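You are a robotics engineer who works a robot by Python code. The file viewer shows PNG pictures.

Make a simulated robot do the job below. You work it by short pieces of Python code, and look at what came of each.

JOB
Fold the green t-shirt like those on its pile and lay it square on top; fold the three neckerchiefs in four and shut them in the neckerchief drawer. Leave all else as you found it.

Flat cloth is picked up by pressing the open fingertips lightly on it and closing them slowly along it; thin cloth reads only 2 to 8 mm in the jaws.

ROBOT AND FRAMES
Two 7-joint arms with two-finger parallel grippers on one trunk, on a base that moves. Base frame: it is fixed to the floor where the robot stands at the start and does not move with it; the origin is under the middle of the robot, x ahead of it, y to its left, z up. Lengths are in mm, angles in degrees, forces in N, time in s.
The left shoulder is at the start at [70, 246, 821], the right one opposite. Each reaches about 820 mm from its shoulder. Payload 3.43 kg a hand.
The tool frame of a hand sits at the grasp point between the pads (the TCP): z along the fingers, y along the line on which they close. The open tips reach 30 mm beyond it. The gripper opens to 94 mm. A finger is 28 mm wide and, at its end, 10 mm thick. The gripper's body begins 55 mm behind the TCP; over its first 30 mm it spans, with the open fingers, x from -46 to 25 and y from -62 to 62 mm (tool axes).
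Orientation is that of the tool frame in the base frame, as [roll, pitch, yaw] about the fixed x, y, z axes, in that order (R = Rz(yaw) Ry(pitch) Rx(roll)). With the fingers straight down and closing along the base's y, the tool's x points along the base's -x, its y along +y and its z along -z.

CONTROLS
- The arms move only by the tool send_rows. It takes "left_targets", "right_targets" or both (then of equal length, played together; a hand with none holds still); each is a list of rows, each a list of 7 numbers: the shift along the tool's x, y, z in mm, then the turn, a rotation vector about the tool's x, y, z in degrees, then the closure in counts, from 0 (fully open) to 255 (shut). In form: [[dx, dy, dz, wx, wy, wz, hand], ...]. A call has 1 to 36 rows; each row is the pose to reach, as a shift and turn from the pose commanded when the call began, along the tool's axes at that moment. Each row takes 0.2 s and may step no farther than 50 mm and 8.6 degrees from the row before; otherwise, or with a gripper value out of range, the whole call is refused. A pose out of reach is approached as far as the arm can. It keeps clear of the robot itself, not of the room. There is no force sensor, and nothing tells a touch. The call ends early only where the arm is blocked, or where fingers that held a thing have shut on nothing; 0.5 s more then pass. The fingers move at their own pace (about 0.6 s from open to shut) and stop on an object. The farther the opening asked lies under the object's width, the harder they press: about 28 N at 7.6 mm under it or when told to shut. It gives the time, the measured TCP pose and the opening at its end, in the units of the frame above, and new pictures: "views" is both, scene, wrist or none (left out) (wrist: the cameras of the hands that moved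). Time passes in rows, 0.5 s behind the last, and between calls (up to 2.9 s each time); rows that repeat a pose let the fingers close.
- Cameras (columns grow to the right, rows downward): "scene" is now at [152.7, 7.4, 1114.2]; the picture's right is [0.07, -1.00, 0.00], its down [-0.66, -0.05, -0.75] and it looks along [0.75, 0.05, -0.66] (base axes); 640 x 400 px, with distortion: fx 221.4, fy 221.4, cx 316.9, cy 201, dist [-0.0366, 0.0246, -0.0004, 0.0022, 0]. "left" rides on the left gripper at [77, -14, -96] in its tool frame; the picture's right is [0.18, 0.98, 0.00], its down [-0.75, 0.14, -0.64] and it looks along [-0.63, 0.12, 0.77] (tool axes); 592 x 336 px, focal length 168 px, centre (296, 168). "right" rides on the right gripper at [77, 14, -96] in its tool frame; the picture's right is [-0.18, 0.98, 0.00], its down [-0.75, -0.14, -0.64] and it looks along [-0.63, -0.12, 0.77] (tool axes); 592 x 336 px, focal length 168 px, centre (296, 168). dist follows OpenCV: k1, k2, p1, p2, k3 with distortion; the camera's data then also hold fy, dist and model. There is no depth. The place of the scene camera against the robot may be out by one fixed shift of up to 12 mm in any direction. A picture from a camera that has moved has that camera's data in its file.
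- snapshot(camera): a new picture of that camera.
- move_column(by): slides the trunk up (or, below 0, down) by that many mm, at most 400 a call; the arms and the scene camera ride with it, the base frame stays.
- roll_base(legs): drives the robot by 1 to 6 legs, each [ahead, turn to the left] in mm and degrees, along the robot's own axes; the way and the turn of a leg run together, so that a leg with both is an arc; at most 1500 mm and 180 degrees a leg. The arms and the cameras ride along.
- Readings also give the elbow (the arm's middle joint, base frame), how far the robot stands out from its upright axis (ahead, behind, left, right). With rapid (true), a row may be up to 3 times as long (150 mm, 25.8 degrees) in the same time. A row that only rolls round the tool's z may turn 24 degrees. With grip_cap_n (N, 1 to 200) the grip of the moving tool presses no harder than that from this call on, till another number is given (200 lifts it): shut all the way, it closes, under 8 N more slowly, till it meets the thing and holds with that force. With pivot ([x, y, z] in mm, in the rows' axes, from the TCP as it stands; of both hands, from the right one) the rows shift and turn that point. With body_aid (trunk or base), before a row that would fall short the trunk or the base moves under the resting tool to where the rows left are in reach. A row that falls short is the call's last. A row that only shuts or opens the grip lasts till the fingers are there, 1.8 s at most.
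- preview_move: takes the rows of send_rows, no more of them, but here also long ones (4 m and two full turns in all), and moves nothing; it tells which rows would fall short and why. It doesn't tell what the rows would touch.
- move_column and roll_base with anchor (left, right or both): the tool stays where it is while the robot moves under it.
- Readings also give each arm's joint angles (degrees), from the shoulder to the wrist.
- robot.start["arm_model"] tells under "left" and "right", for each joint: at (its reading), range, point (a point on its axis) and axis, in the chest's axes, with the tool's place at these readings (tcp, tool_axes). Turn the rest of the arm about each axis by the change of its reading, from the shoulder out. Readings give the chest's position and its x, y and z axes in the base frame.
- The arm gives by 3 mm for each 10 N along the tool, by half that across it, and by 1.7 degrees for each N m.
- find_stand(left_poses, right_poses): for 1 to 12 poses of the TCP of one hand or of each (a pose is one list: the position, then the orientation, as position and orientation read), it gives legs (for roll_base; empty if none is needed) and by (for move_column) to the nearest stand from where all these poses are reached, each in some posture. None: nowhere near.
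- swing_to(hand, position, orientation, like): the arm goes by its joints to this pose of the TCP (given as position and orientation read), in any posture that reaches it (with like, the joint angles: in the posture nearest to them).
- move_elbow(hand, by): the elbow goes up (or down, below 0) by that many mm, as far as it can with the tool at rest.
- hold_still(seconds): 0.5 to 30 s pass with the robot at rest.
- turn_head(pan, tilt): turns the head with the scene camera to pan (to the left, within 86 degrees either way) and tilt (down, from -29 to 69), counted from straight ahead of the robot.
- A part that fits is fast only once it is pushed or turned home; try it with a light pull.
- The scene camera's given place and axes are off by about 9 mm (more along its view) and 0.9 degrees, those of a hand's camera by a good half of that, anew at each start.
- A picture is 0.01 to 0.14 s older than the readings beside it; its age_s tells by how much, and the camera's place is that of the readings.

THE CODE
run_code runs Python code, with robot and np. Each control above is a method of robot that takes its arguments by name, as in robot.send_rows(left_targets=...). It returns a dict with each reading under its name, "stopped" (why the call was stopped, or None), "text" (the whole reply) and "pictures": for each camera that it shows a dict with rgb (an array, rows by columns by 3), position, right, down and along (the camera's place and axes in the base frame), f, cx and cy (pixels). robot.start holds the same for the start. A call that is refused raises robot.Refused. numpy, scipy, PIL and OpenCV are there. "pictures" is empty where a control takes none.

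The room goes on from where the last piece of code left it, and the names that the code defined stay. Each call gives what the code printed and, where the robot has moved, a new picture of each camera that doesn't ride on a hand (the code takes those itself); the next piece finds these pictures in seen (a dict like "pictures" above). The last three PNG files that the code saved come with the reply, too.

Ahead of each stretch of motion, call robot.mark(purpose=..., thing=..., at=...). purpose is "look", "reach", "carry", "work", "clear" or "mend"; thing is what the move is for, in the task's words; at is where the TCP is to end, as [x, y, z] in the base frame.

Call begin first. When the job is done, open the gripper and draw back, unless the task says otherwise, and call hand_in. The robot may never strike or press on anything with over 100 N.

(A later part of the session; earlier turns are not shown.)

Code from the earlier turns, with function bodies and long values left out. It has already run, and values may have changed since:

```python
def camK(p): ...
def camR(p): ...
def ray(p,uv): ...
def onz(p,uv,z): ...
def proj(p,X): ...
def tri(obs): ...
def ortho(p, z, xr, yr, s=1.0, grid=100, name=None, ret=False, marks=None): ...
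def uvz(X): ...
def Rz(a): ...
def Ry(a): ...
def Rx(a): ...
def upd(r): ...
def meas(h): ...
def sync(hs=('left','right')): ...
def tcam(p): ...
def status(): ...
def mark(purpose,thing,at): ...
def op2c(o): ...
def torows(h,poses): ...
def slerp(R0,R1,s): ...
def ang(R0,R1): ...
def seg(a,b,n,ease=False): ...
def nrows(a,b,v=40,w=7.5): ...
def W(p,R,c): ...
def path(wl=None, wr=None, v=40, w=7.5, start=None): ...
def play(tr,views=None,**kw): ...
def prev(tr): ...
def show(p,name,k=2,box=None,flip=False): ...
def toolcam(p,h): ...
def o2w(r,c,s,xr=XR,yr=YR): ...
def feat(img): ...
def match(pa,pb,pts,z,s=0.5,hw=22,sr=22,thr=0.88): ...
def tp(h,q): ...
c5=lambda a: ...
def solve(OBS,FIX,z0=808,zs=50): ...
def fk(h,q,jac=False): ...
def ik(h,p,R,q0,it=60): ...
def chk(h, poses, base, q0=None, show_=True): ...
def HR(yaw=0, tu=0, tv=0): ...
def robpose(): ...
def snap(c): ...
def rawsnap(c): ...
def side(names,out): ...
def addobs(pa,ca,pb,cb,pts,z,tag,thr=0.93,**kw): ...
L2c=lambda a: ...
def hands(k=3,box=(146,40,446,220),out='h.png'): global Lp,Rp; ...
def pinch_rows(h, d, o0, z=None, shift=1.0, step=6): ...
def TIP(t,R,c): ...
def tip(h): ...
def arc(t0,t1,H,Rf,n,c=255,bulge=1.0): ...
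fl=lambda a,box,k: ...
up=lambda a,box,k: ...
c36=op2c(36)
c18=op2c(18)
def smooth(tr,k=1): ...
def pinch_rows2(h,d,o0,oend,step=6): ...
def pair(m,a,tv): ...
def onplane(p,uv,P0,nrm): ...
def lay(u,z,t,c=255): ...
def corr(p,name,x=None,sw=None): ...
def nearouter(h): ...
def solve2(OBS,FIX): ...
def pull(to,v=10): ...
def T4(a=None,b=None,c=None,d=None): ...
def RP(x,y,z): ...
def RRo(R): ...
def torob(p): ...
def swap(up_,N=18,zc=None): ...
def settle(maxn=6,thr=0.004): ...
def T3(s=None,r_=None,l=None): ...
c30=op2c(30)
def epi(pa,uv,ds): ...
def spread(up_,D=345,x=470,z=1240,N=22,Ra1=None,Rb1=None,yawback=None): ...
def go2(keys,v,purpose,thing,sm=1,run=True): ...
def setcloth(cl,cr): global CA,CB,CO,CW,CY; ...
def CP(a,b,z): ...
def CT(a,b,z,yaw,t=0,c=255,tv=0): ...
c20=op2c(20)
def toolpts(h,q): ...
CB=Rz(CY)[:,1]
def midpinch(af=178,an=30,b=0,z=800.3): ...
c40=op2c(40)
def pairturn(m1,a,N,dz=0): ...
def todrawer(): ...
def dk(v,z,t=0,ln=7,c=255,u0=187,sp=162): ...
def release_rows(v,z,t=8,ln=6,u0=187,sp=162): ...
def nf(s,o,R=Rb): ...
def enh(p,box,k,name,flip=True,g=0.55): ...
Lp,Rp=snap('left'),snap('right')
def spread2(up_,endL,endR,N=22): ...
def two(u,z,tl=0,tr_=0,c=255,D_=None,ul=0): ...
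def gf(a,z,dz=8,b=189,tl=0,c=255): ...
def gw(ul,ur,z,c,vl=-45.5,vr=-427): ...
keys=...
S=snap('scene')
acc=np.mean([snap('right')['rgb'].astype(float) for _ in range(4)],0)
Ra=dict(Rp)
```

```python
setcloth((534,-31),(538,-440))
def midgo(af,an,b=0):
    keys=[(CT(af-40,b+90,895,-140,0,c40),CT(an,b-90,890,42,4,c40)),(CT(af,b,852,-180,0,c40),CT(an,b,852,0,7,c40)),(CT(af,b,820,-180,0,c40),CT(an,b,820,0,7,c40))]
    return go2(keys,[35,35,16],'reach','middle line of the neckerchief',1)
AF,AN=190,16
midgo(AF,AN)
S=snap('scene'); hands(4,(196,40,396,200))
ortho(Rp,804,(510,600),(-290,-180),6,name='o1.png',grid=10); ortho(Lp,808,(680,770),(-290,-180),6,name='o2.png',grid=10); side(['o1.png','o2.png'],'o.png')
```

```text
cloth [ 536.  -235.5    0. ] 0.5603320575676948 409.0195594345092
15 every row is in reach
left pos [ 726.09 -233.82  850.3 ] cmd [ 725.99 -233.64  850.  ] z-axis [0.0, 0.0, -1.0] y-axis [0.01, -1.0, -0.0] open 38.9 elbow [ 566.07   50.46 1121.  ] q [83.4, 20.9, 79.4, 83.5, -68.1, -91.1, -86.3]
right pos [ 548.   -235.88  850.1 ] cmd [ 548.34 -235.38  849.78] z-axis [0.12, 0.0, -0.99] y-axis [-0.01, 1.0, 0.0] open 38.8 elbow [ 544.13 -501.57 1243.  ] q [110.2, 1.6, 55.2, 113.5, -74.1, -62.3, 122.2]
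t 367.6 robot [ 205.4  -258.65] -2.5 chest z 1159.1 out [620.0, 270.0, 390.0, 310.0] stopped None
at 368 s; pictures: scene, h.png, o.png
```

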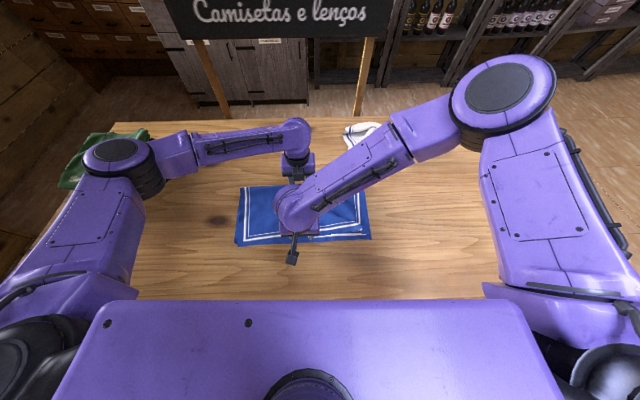

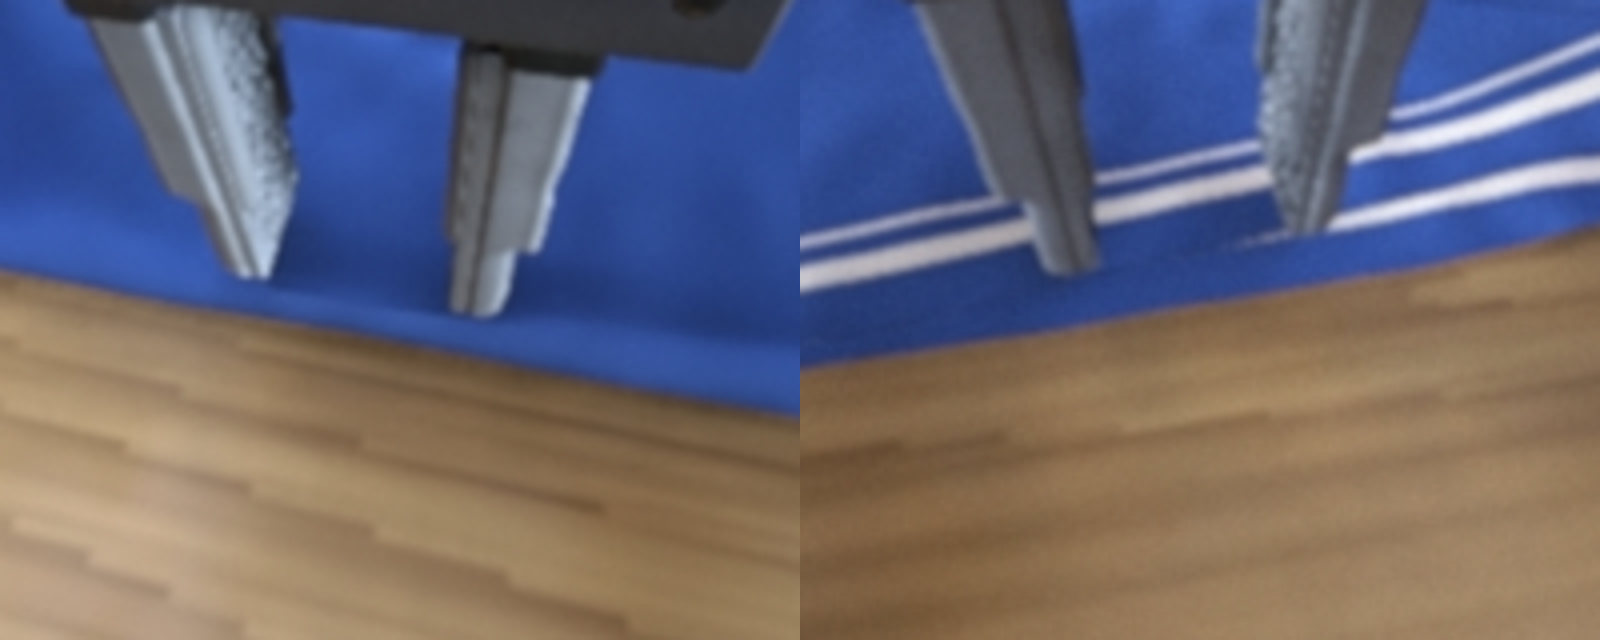

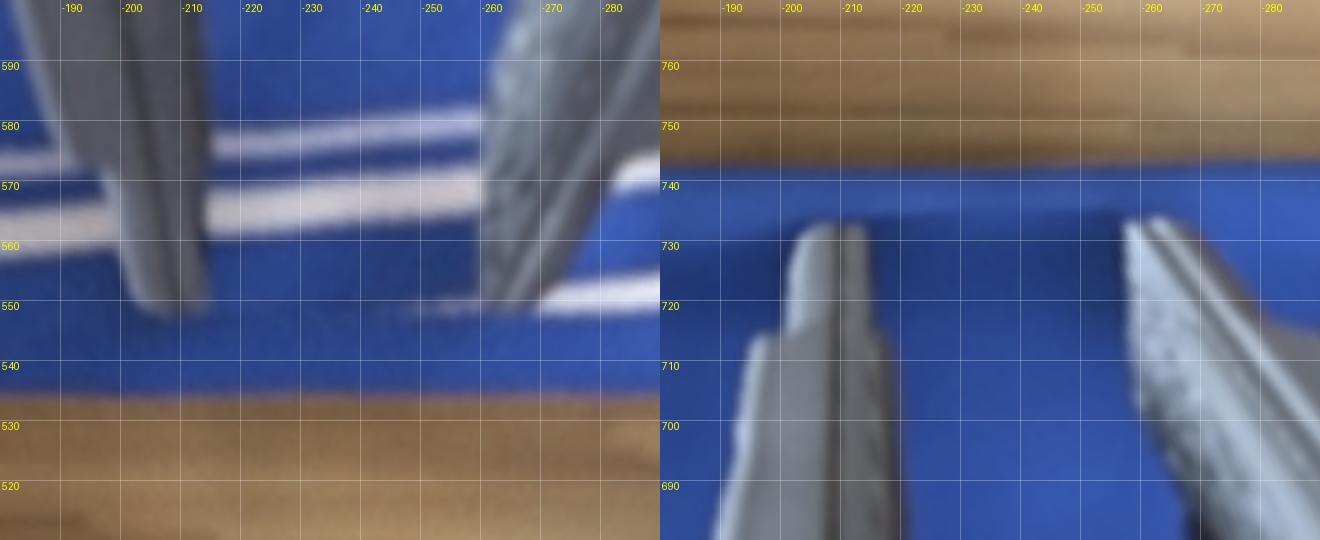

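```python
AF,AN=188,14.5
def midgrab(af,an,b=0,zl=800.5,zr=801.):
    tr=path([CT(af,b,810,-180,0,c40),CT(af,b,zl,-180,0,c40),CT(af,b,zl,-180,0,c40)],[CT(an,b,810,0,7,c40),CT(an,b,zr,0,7,c40),CT(an,b,zr,0,7,c40)],v=[-1,-2,-1])
    for h in tr: tr[h]+=pinch_rows(tr[h][-1],CB,40,shift=0)
    tr2=path([CT(af,b,850,-180,0,255)],[CT(an,b,850,0,5,255)],v=-3,start={h:tr[h][-1] for h in tr})
    for h in tr: tr[h]+=tr2[h]
    mark('work','neckerchief: fold it in four',tr['left'][-1][0]); play(tr); status()
midgrab(AF,AN)
S=snap('scene'); hands(4,(196,20,396,200))
```

```text
left pos [ 724.01 -233.57  880.5 ] cmd [ 723.99 -233.66  880.  ] z-axis [0.0, 0.0, -1.0] y-axis [0.01, -1.0, -0.0] open 2.9 elbow [ 567.15   55.45 1139.1 ] q [86.7, 21.9, 79.9, 85.8, -64.2, -93.9, -84.5]
right pos [ 547.33 -235.91  880.4 ] cmd [ 547.88 -235.38  879.89] z-axis [0.09, 0.0, -1.0] y-axis [-0.01, 1.0, 0.0] open 4.7 elbow [ 538.55 -514.41 1259.  ] q [112.9, 4.4, 58.3, 114.6, -67.2, -64.7, 118.3]
t 377.2 robot [ 205.4  -258.65] -2.5 chest z 1159.8 out [620.0, 270.0, 400.0, 320.0] stopped None
at 377 s; pictures: scene, h.png
```

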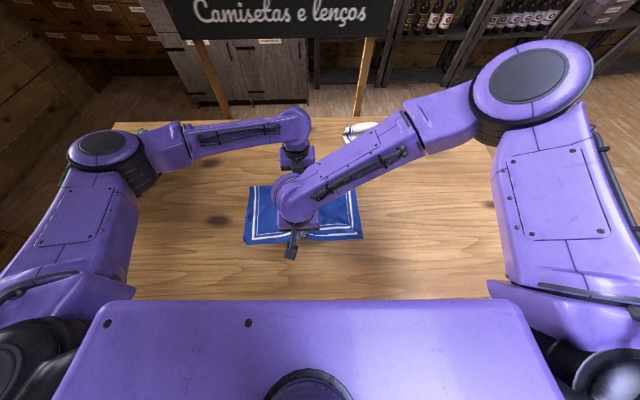

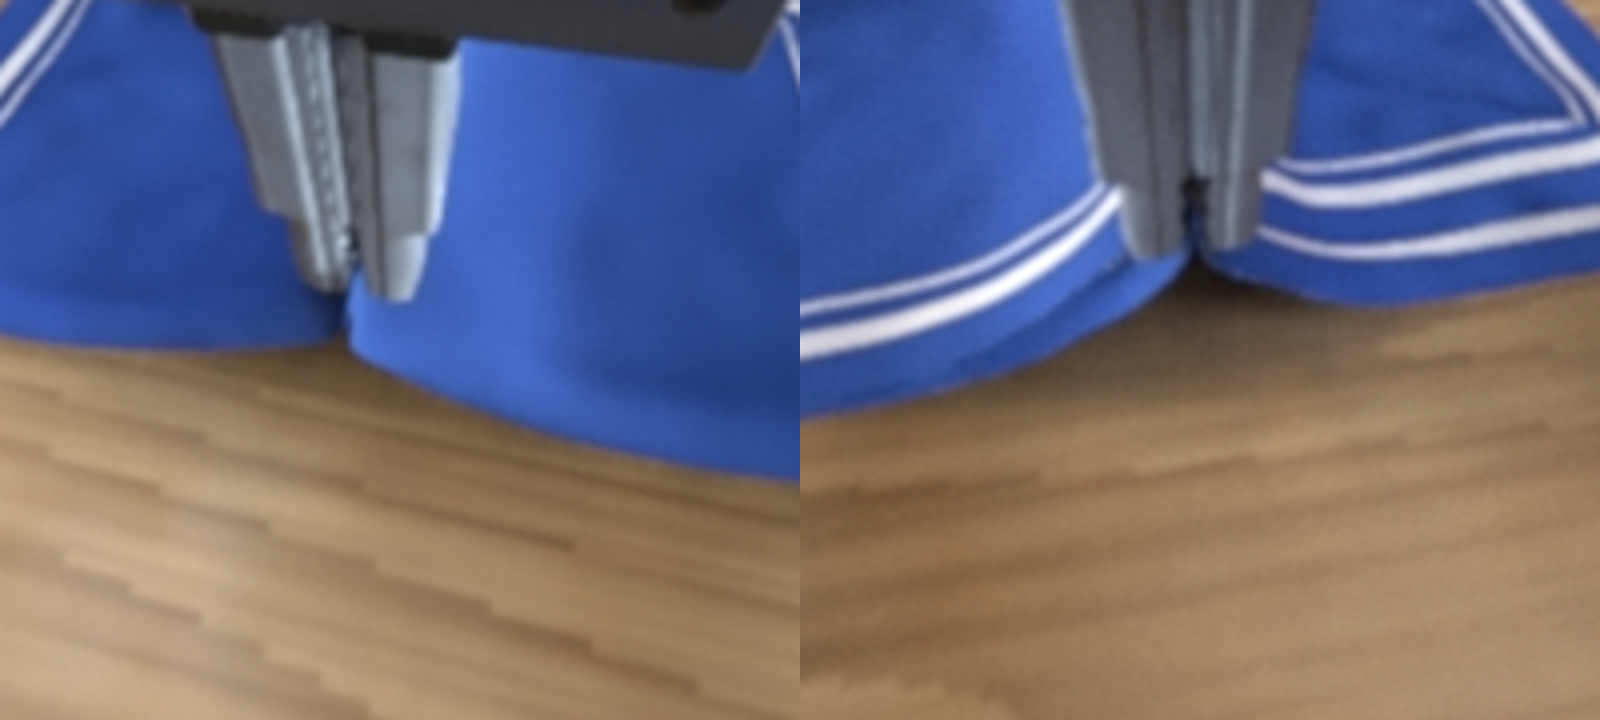

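```python
go2([(CT(AF,0,1045,-180,0),CT(AN,0,1045,0,0))],22,'work','blue neckerchief: fold it in four',1)
S=snap('scene'); hands(4,(196,0,396,200))
```

```text
9 every row is in reach
left pos [ 724.58 -234.03 1075.1 ] cmd [ 723.99 -233.66 1075.  ] z-axis [-0.0, 0.0, -1.0] y-axis [0.01, -1.0, -0.0] open 2.9 elbow [ 556.38   55.77 1240.  ] q [107.0, 22.0, 85.2, 84.8, -37.0, -114.0, -76.9]
right pos [ 550.19 -235.85 1075.7 ] cmd [ 550.5  -235.36 1075.  ] z-axis [-0.0, 0.0, -1.0] y-axis [-0.01, 1.0, 0.0] open 4.7 elbow [ 489.86 -558.67 1338.  ] q [129.6, 14.1, 74.8, 110.4, -28.3, -88.9, 109.4]
t 379.7 robot [ 205.4  -258.65] -2.5 chest z 1160.2 out [620.0, 270.0, 390.0, 350.0] stopped None
at 380 s; pictures: scene, h.png
```

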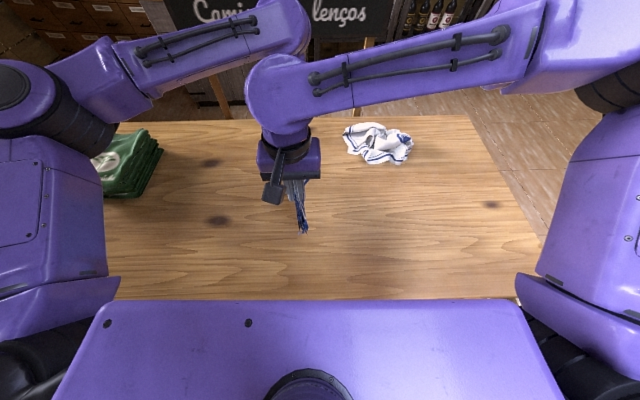

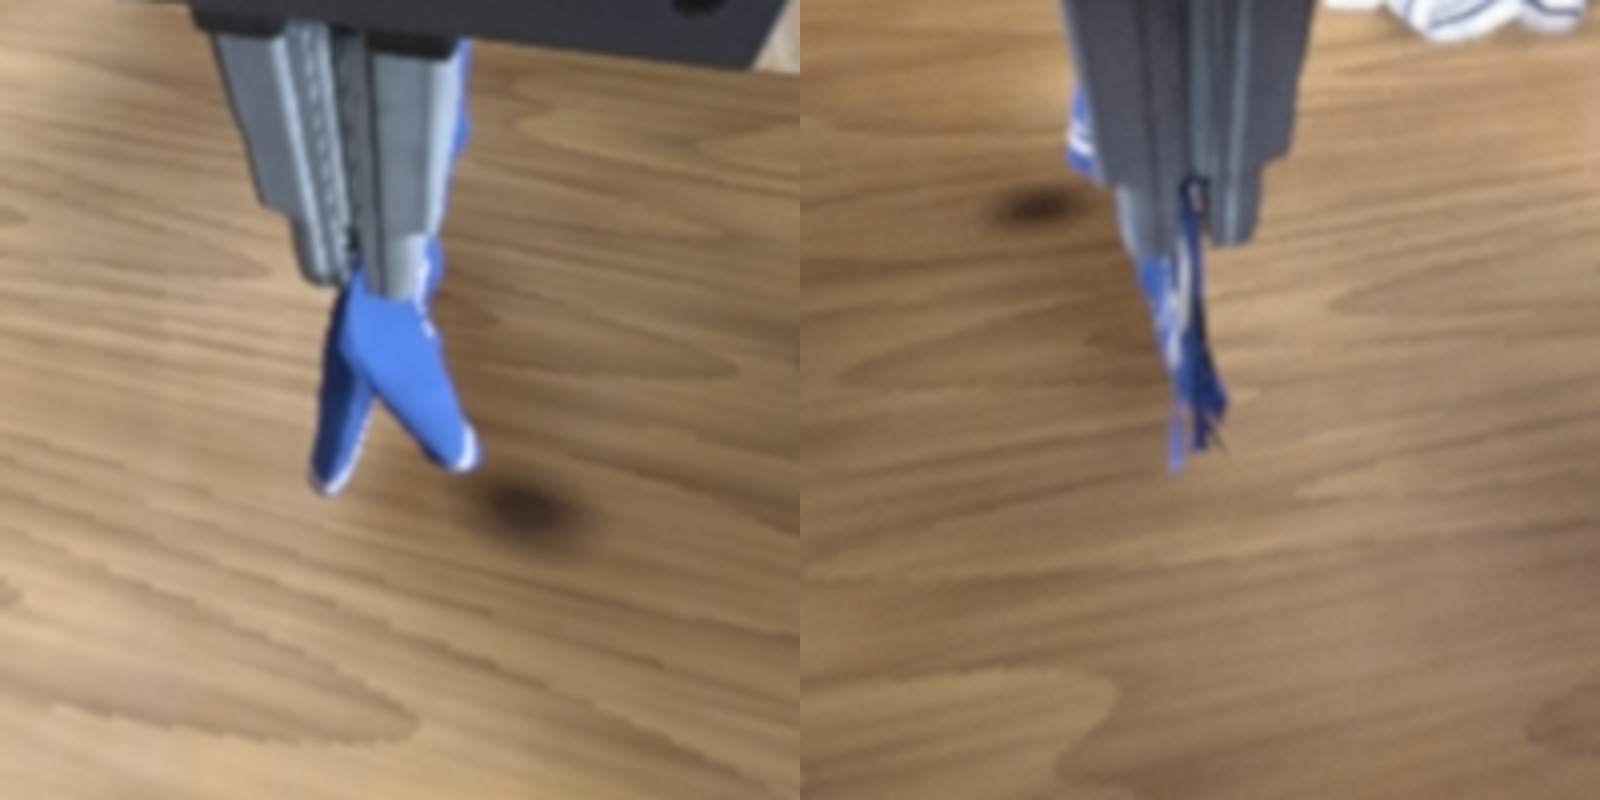

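```python
todrawer()
S=snap('scene'); show(S,'s.png',4,(220,100,420,320)); hands(3)
print(tip('left'),tip('right'),np.linalg.norm(tip('left')-tip('right')))
ortho(S,672,(40,400),(-850,-480),2,name='o.png',grid=50)
```

```text
86.93966794243231 every row is in reach
left pos [ 275.31 -737.88 1090.3 ] cmd [ 275.31 -737.88 1090.3 ] z-axis [-0.0, 0.0, -1.0] y-axis [0.0, -1.0, -0.0] open 2.8 elbow [ 552.14 -550.85 1314.  ] q [127.0, 25.2, 65.7, 95.6, -27.5, -97.9, 0.3]
right pos [ 101.68 -737.95 1090.  ] cmd [ 101.68 -737.95 1090.  ] z-axis [0.0, -0.0, -1.0] y-axis [-0.0, 1.0, -0.0] open 4.3 elbow [-185.78 -570.21 1232.  ] q [107.0, 36.2, 89.4, 99.8, -34.4, -119.3, 15.2]
t 389.4 robot [ 205.41 -256.37] -89.8 chest z 1159.1 out [540.0, 270.0, 420.0, 460.0] stopped None
[ 275.31 -737.83 1060.3 ] [ 101.73 -738.05 1060.  ] 173.57704991488689
at 389 s; pictures: scene, s.png, h.png, o.png
```

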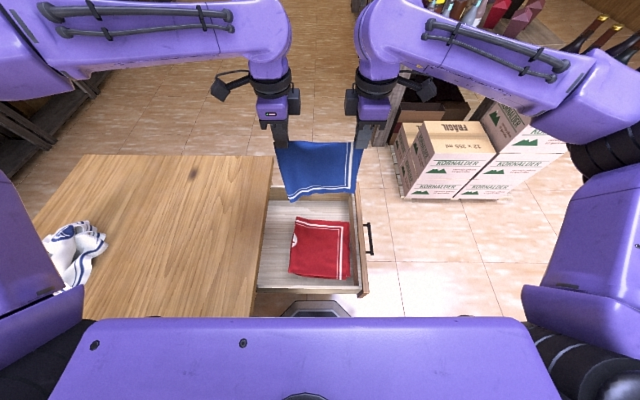

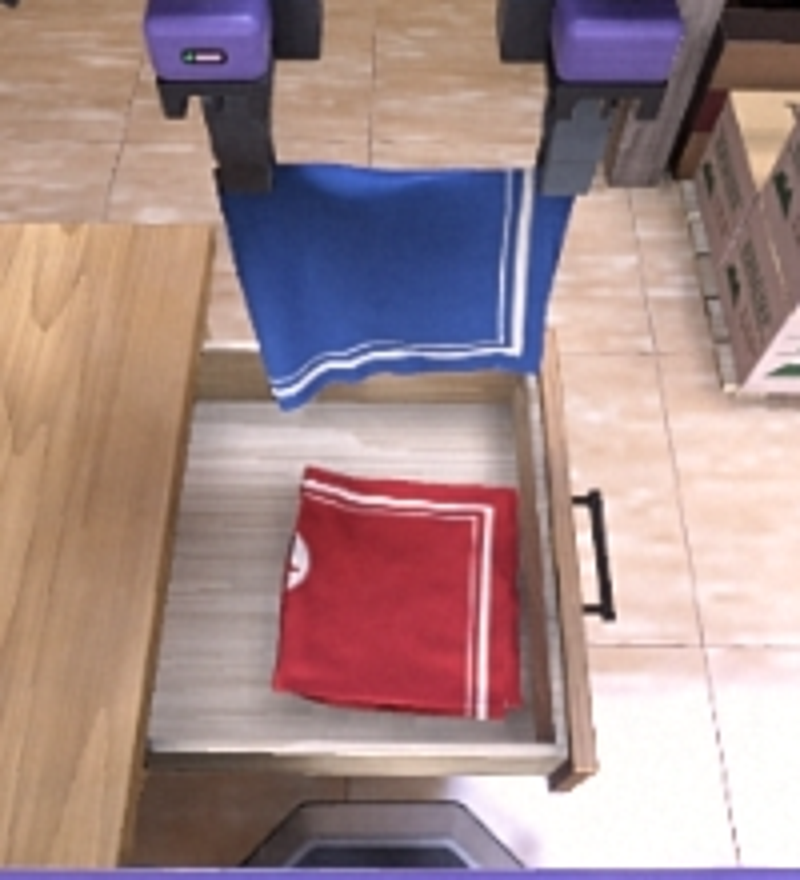

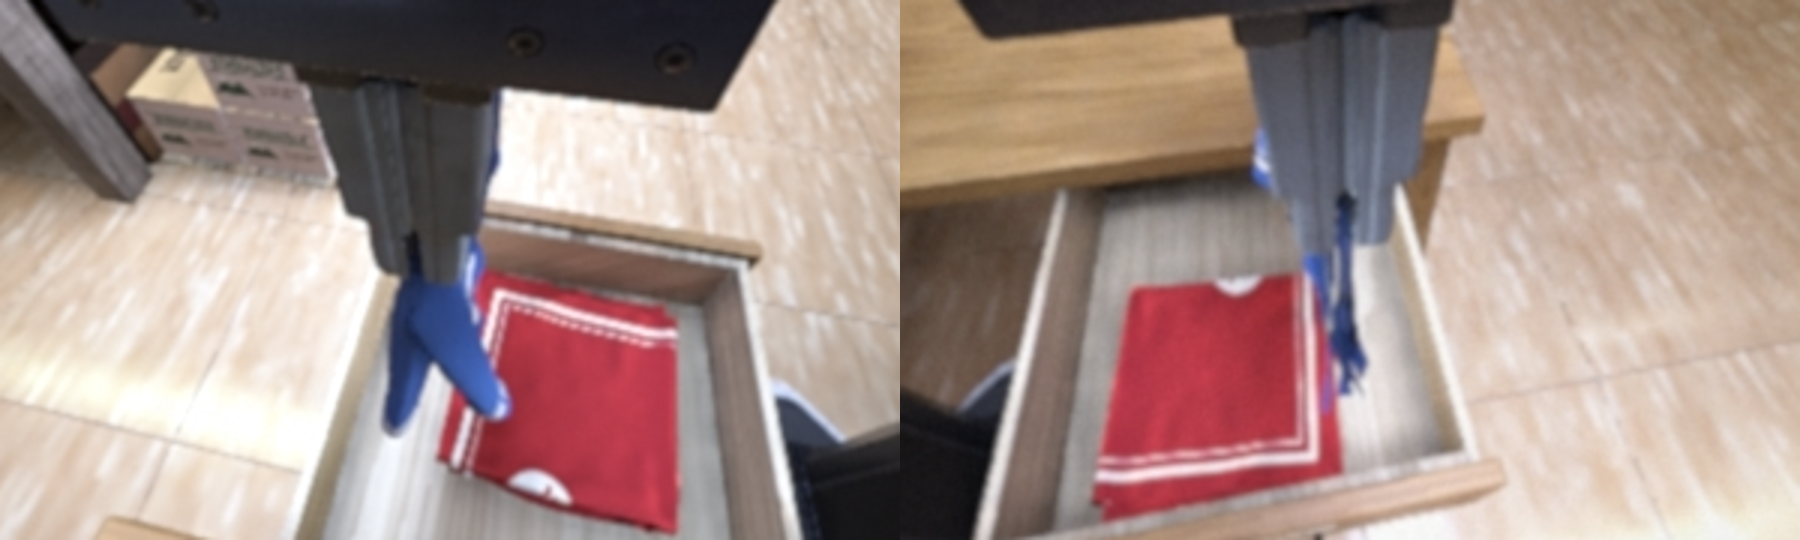

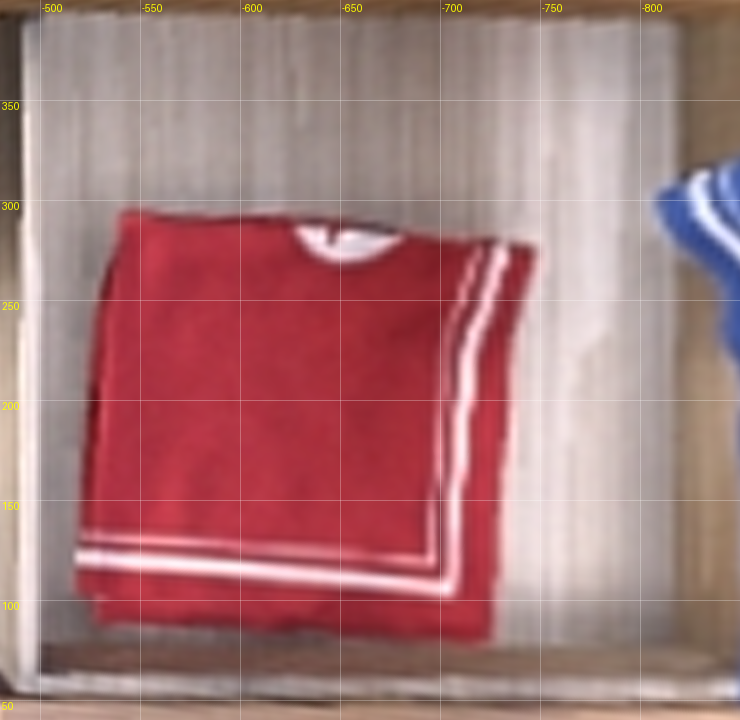

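```python
kw=dict(u0=192,sp=173.5)
keys=[dk(-772,965,0,2,**kw),dk(-783,884,0,4,**kw),dk(-760,857,2,5,**kw),dk(-715,832,4,6,**kw),dk(-668,812,6,6,**kw)]
go2(keys,[24,20,14,18,18],'carry','folded blue neckerchief into the drawer',2)
S=snap('scene'); show(S,'s.png',4,(220,120,420,320)); hands(4,(196,20,396,200))
ortho(Lp,672,(60,360),(-850,-560),2.5,name='o1.png',grid=50); ortho(Rp,672,(60,360),(-850,-560),2.5,name='o2.png',grid=50); side(['o1.png','o2.png'],'o.png')
```

```text
19 every row is in reach
left pos [ 275.53 -665.13  842.  ] cmd [ 275.63 -664.86  841.67] z-axis [0.11, -0.1, -0.99] y-axis [-0.01, -0.99, 0.1] open 2.8 elbow [ 517.61 -600.18 1235.  ] q [109.3, 17.1, 49.4, 112.7, -72.9, -67.6, 19.0]
right pos [ 105.06 -663.96  842.  ] cmd [ 105.25 -663.86  841.84] z-axis [0.0, -0.1, -0.99] y-axis [-0.0, 0.99, -0.1] open 4.3 elbow [-210.54 -559.45 1107.  ] q [78.2, 41.9, 79.5, 118.9, -85.1, -92.5, 18.6]
t 393.8 robot [ 205.41 -256.37] -89.8 chest z 1159.7 out [450.0, 270.0, 380.0, 480.0] stopped None
at 394 s; pictures: scene, s.png, h.png, o.png
```

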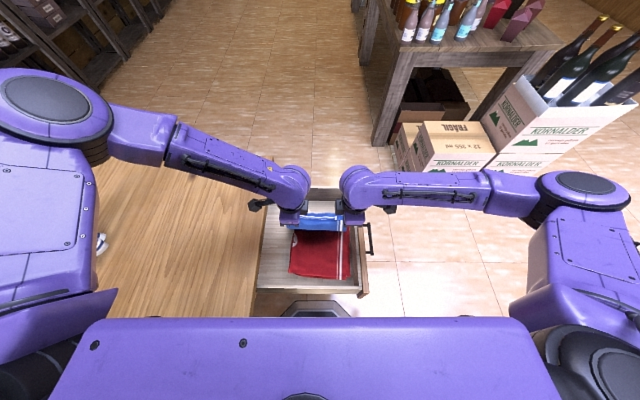

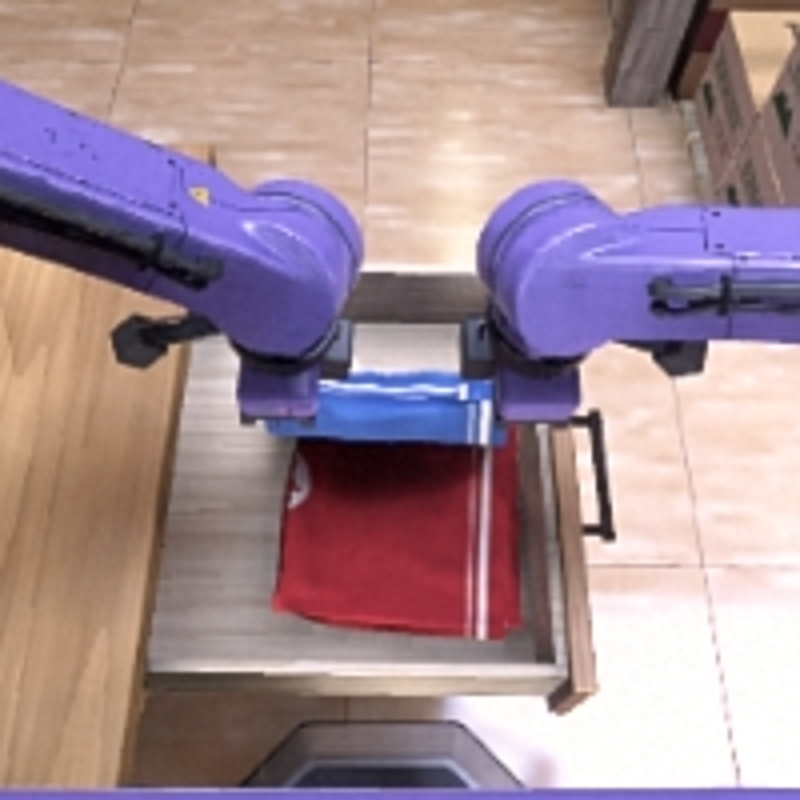

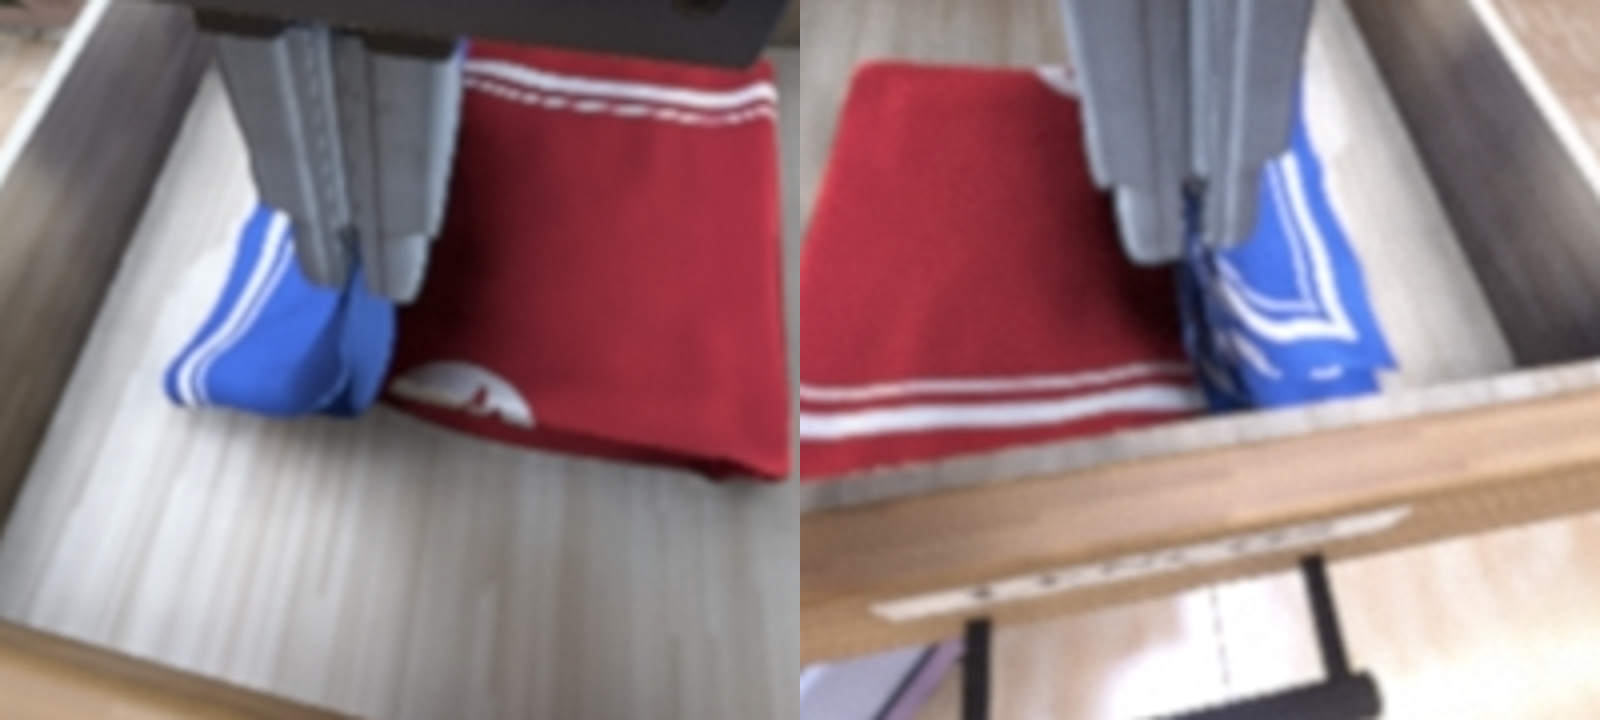

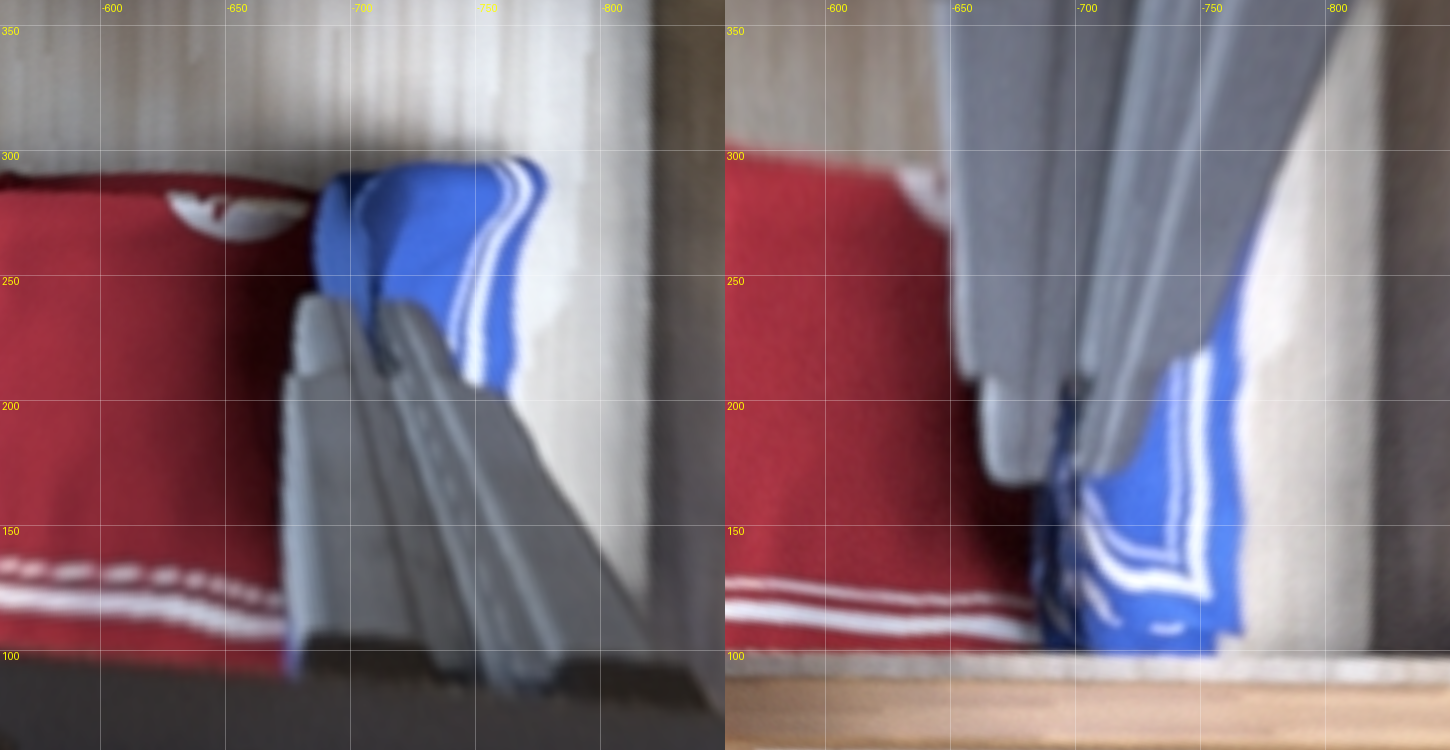

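```python
keys=[dk(-614,768,8,6,**kw),dk(-578,727,8,6,**kw),dk(-557,701,8,6,**kw)]
go2(keys,[18,18,12],'carry','folded blue neckerchief into the drawer',1)
S=snap('scene'); show(S,'s.png',4,(220,140,420,340)); hands(3)
```

```text
11 every row is in reach
left pos [ 275.53 -553.04  730.4 ] cmd [ 275.64 -552.82  730.55] z-axis [0.11, -0.14, -0.99] y-axis [-0.01, -0.99, 0.13] open 2.8 elbow [ 469.21 -616.2  1161.  ] q [94.8, 6.9, 40.2, 118.9, -101.4, -64.2, 49.5]
right pos [ 105.01 -551.73  730.6 ] cmd [ 105.25 -551.82  730.71] z-axis [0.0, -0.14, -0.99] y-axis [-0.0, 0.99, -0.14] open 4.3 elbow [-208.31 -534.25 1039.  ] q [62.4, 40.9, 67.7, 125.1, -115.1, -87.2, 33.5]
t 396.7 robot [ 205.41 -256.37] -89.8 chest z 1159.0 out [420.0, 270.0, 340.0, 490.0] stopped None
at 397 s; pictures: scene, s.png, h.png
```

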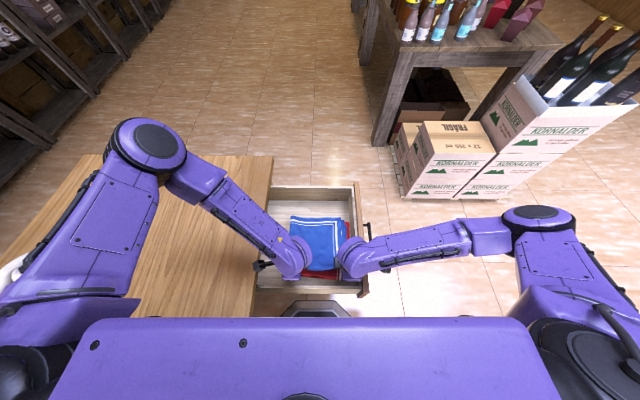

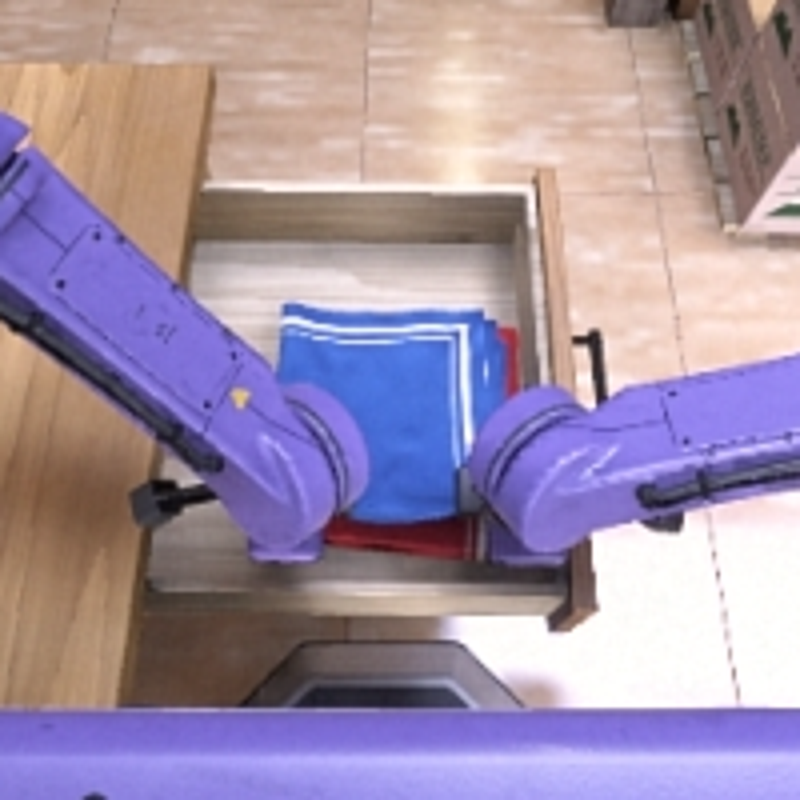

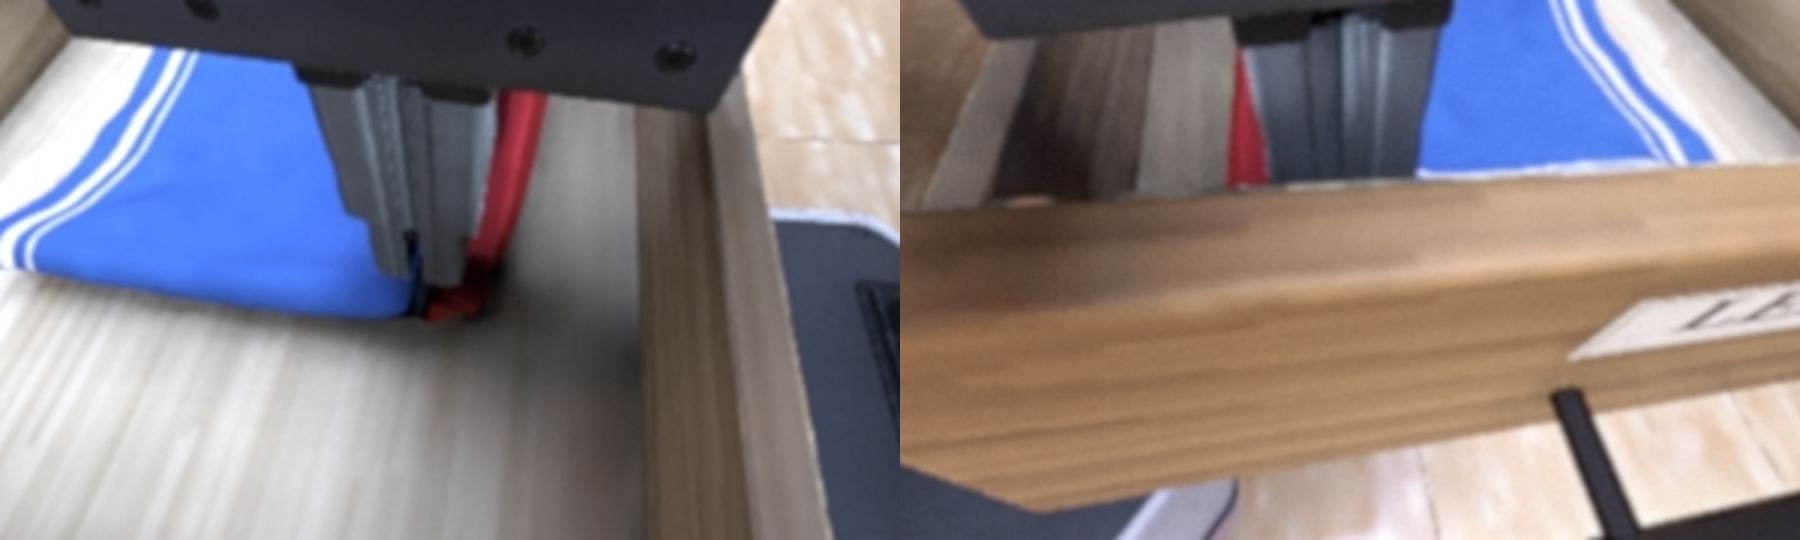

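```python
keys,v=release_rows(-557,701,**kw)
keys.append((TIP(RP(400,190,980),RRo(HR(-85)),c30),TIP(RP(420,-170,980),RRo(HR(70)),c30))); v.append(40)
go2(keys,v,'clear','blue neckerchief in the drawer',1)
S=snap('scene'); show(S,'s.png',4,(220,140,420,340))
ortho(S,678,(40,400),(-850,-480),2,name='o.png',grid=50)
```

```text
15 every row is in reach
left pos [ 396.49 -655.03 1010.1 ] cmd [ 396.8 -655.7 1010. ] z-axis [-0.0, -0.0, -1.0] y-axis [0.09, -1.0, -0.0] open 30.2 elbow [ 669.93 -475.58 1281.  ] q [134.6, 52.7, 50.5, 126.6, -44.1, -88.2, 2.4]
right pos [  37.13 -676.73 1010.1 ] cmd [  36.88 -676.96 1010.  ] z-axis [0.0, 0.0, -1.0] y-axis [0.34, 0.94, 0.0] open 30.0 elbow [-259.3  -518.62 1189.  ] q [99.8, 54.9, 86.9, 121.6, -46.5, -111.0, 32.9]
t 400.4 robot [ 205.41 -256.37] -89.8 chest z 1158.6 out [470.0, 270.0, 540.0, 530.0] stopped None
at 400 s; pictures: scene, s.png, o.png
```

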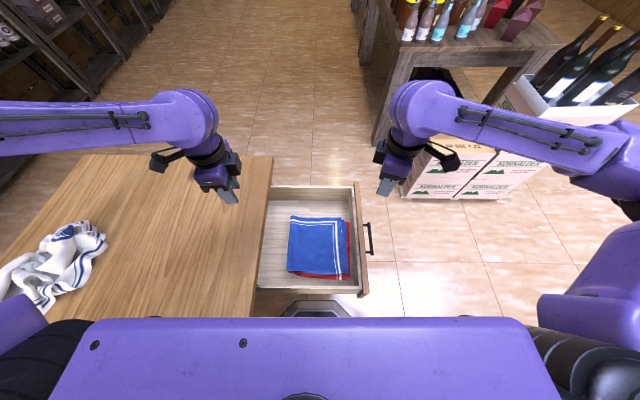

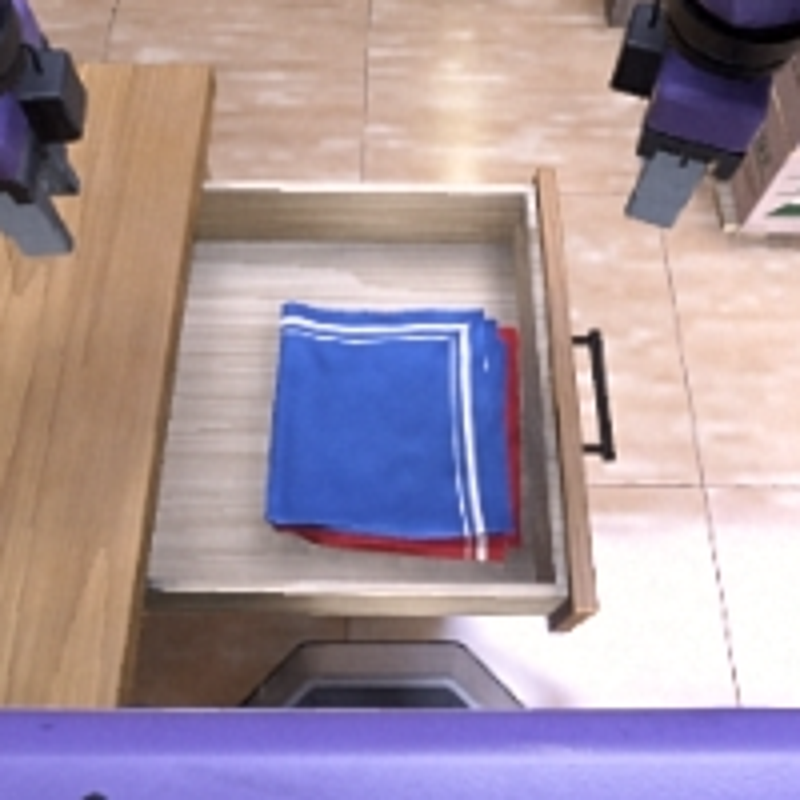

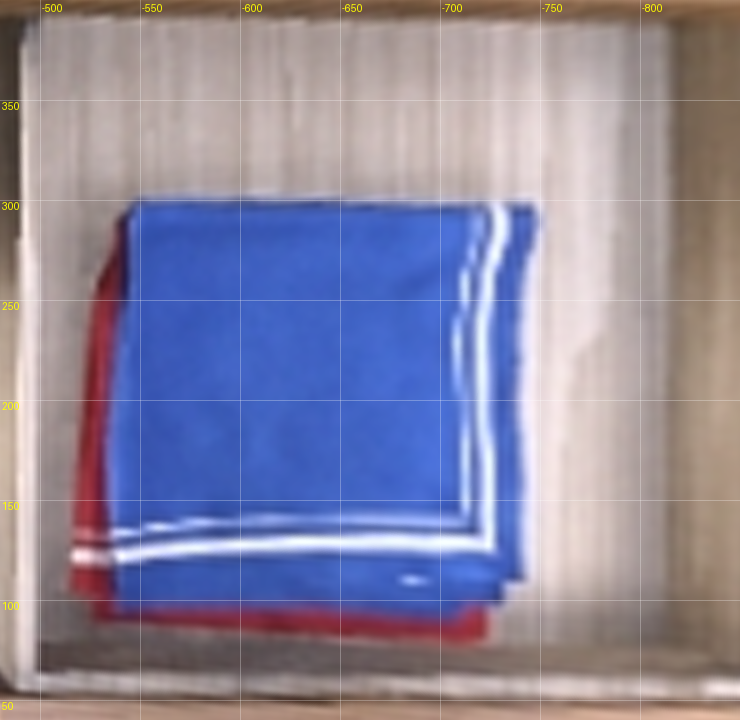

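```python
mark('reach','white neckerchief',[625,-428,1010])
upd(robot.roll_base(legs=[[0,88]])); sync(); status()
S=snap('scene'); show(S,'s.png',9,(325,105,435,185))
ortho(S,805,(760,1090),(-700,-330),3,name='o.png',grid=50)
```

```text
left pos [ 612.43  -86.69 1010.5 ] cmd [ 612.43  -86.69 1010.5 ] z-axis [-0.0, -0.0, -1.0] y-axis [1.0, 0.04, -0.0] open 30.2 elbow [ 447.34  193.69 1282.  ] q [134.8, 52.5, 50.3, 126.5, -44.0, -88.2, 2.8]
right pos [ 615.24 -447.87 1010.  ] cmd [ 615.24 -447.87 1010.  ] z-axis [0.0, 0.0, -1.0] y-axis [-0.92, 0.39, -0.0] open 30.0 elbow [ 441.13 -735.94 1190.  ] q [99.9, 55.0, 86.7, 121.6, -46.6, -110.9, 32.7]
t 404.8 robot [ 203.75 -255.43] -2.7 chest z 1158.6 out [470.0, 270.0, 540.0, 530.0] stopped None
at 405 s; pictures: scene, s.png, o.png
```

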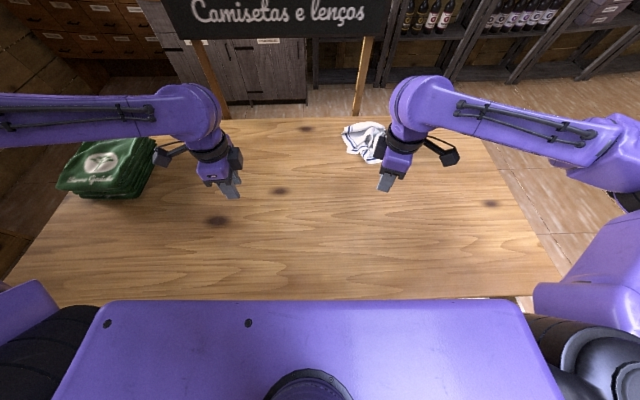

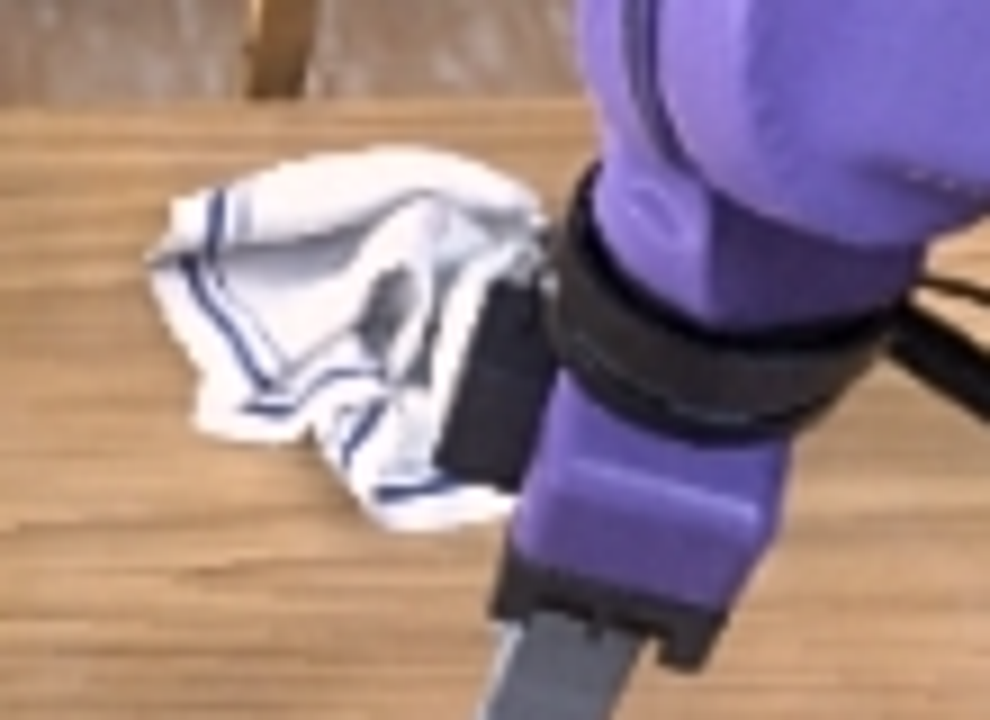

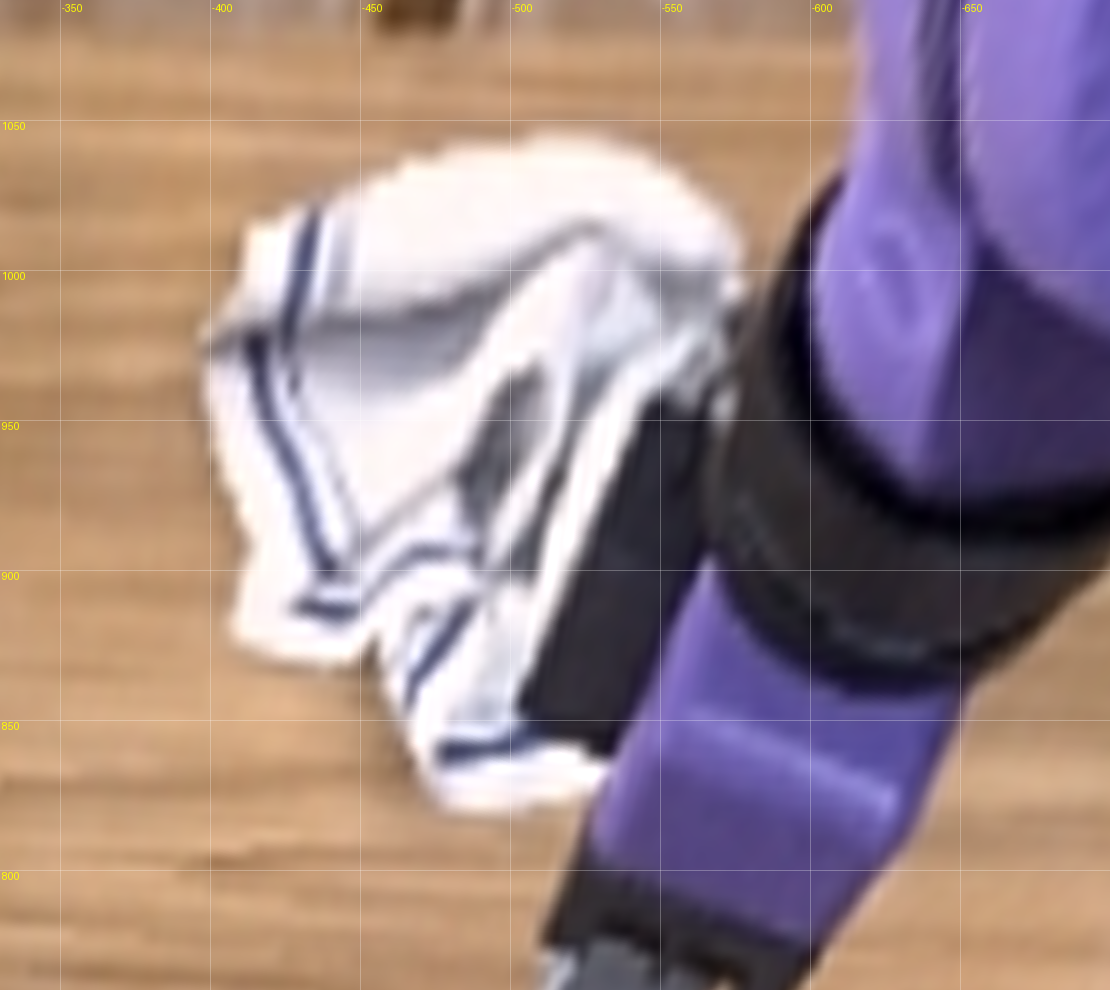

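```python
Rg=Rz(-20)@HR(90,9)
tr=smooth(path(None,[TIP([868,-408,858],Rg,op2c(32))],v=35),1); t=prev(tr); print(len(tr['right']),t)
print(prev(path(None,[TIP([882,-415,800],Rg,op2c(32))],v=35)))
if 'every row' in t:
    mark('reach','corner of the white neckerchief',[880,-415,830]); play(tr); status()
    Rp=snap('right'); show(Rp,'r.png',4,(146,0,446,220),True)
    ortho(Rp,804,(820,980),(-520,-360),5,name='o.png',grid=20)
```

```text
8 every row is in reach
every row is in reach
left pos [ 613.06  -86.75 1009.9 ] cmd [ 612.43  -86.69 1010.5 ] z-axis [-0.0, -0.0, -1.0] y-axis [1.0, 0.04, -0.0] open 30.2 elbow [ 447.34  193.69 1282.  ] q [134.7, 52.5, 50.4, 126.4, -44.1, -88.3, 2.9]
right pos [ 863.46 -406.41  887.4 ] cmd [ 863.59 -406.39  887.63] z-axis [0.15, -0.05, -0.99] y-axis [-0.93, 0.34, -0.16] open 33.0 elbow [ 546.56 -563.69 1120.  ] q [82.4, 14.4, 88.4, 51.9, -73.7, -92.6, -5.9]
t 407.4 robot [ 203.75 -255.43] -2.7 chest z 1158.4 out [710.0, 270.0, 540.0, 360.0] stopped None
at 407 s; pictures: scene, r.png, o.png
```

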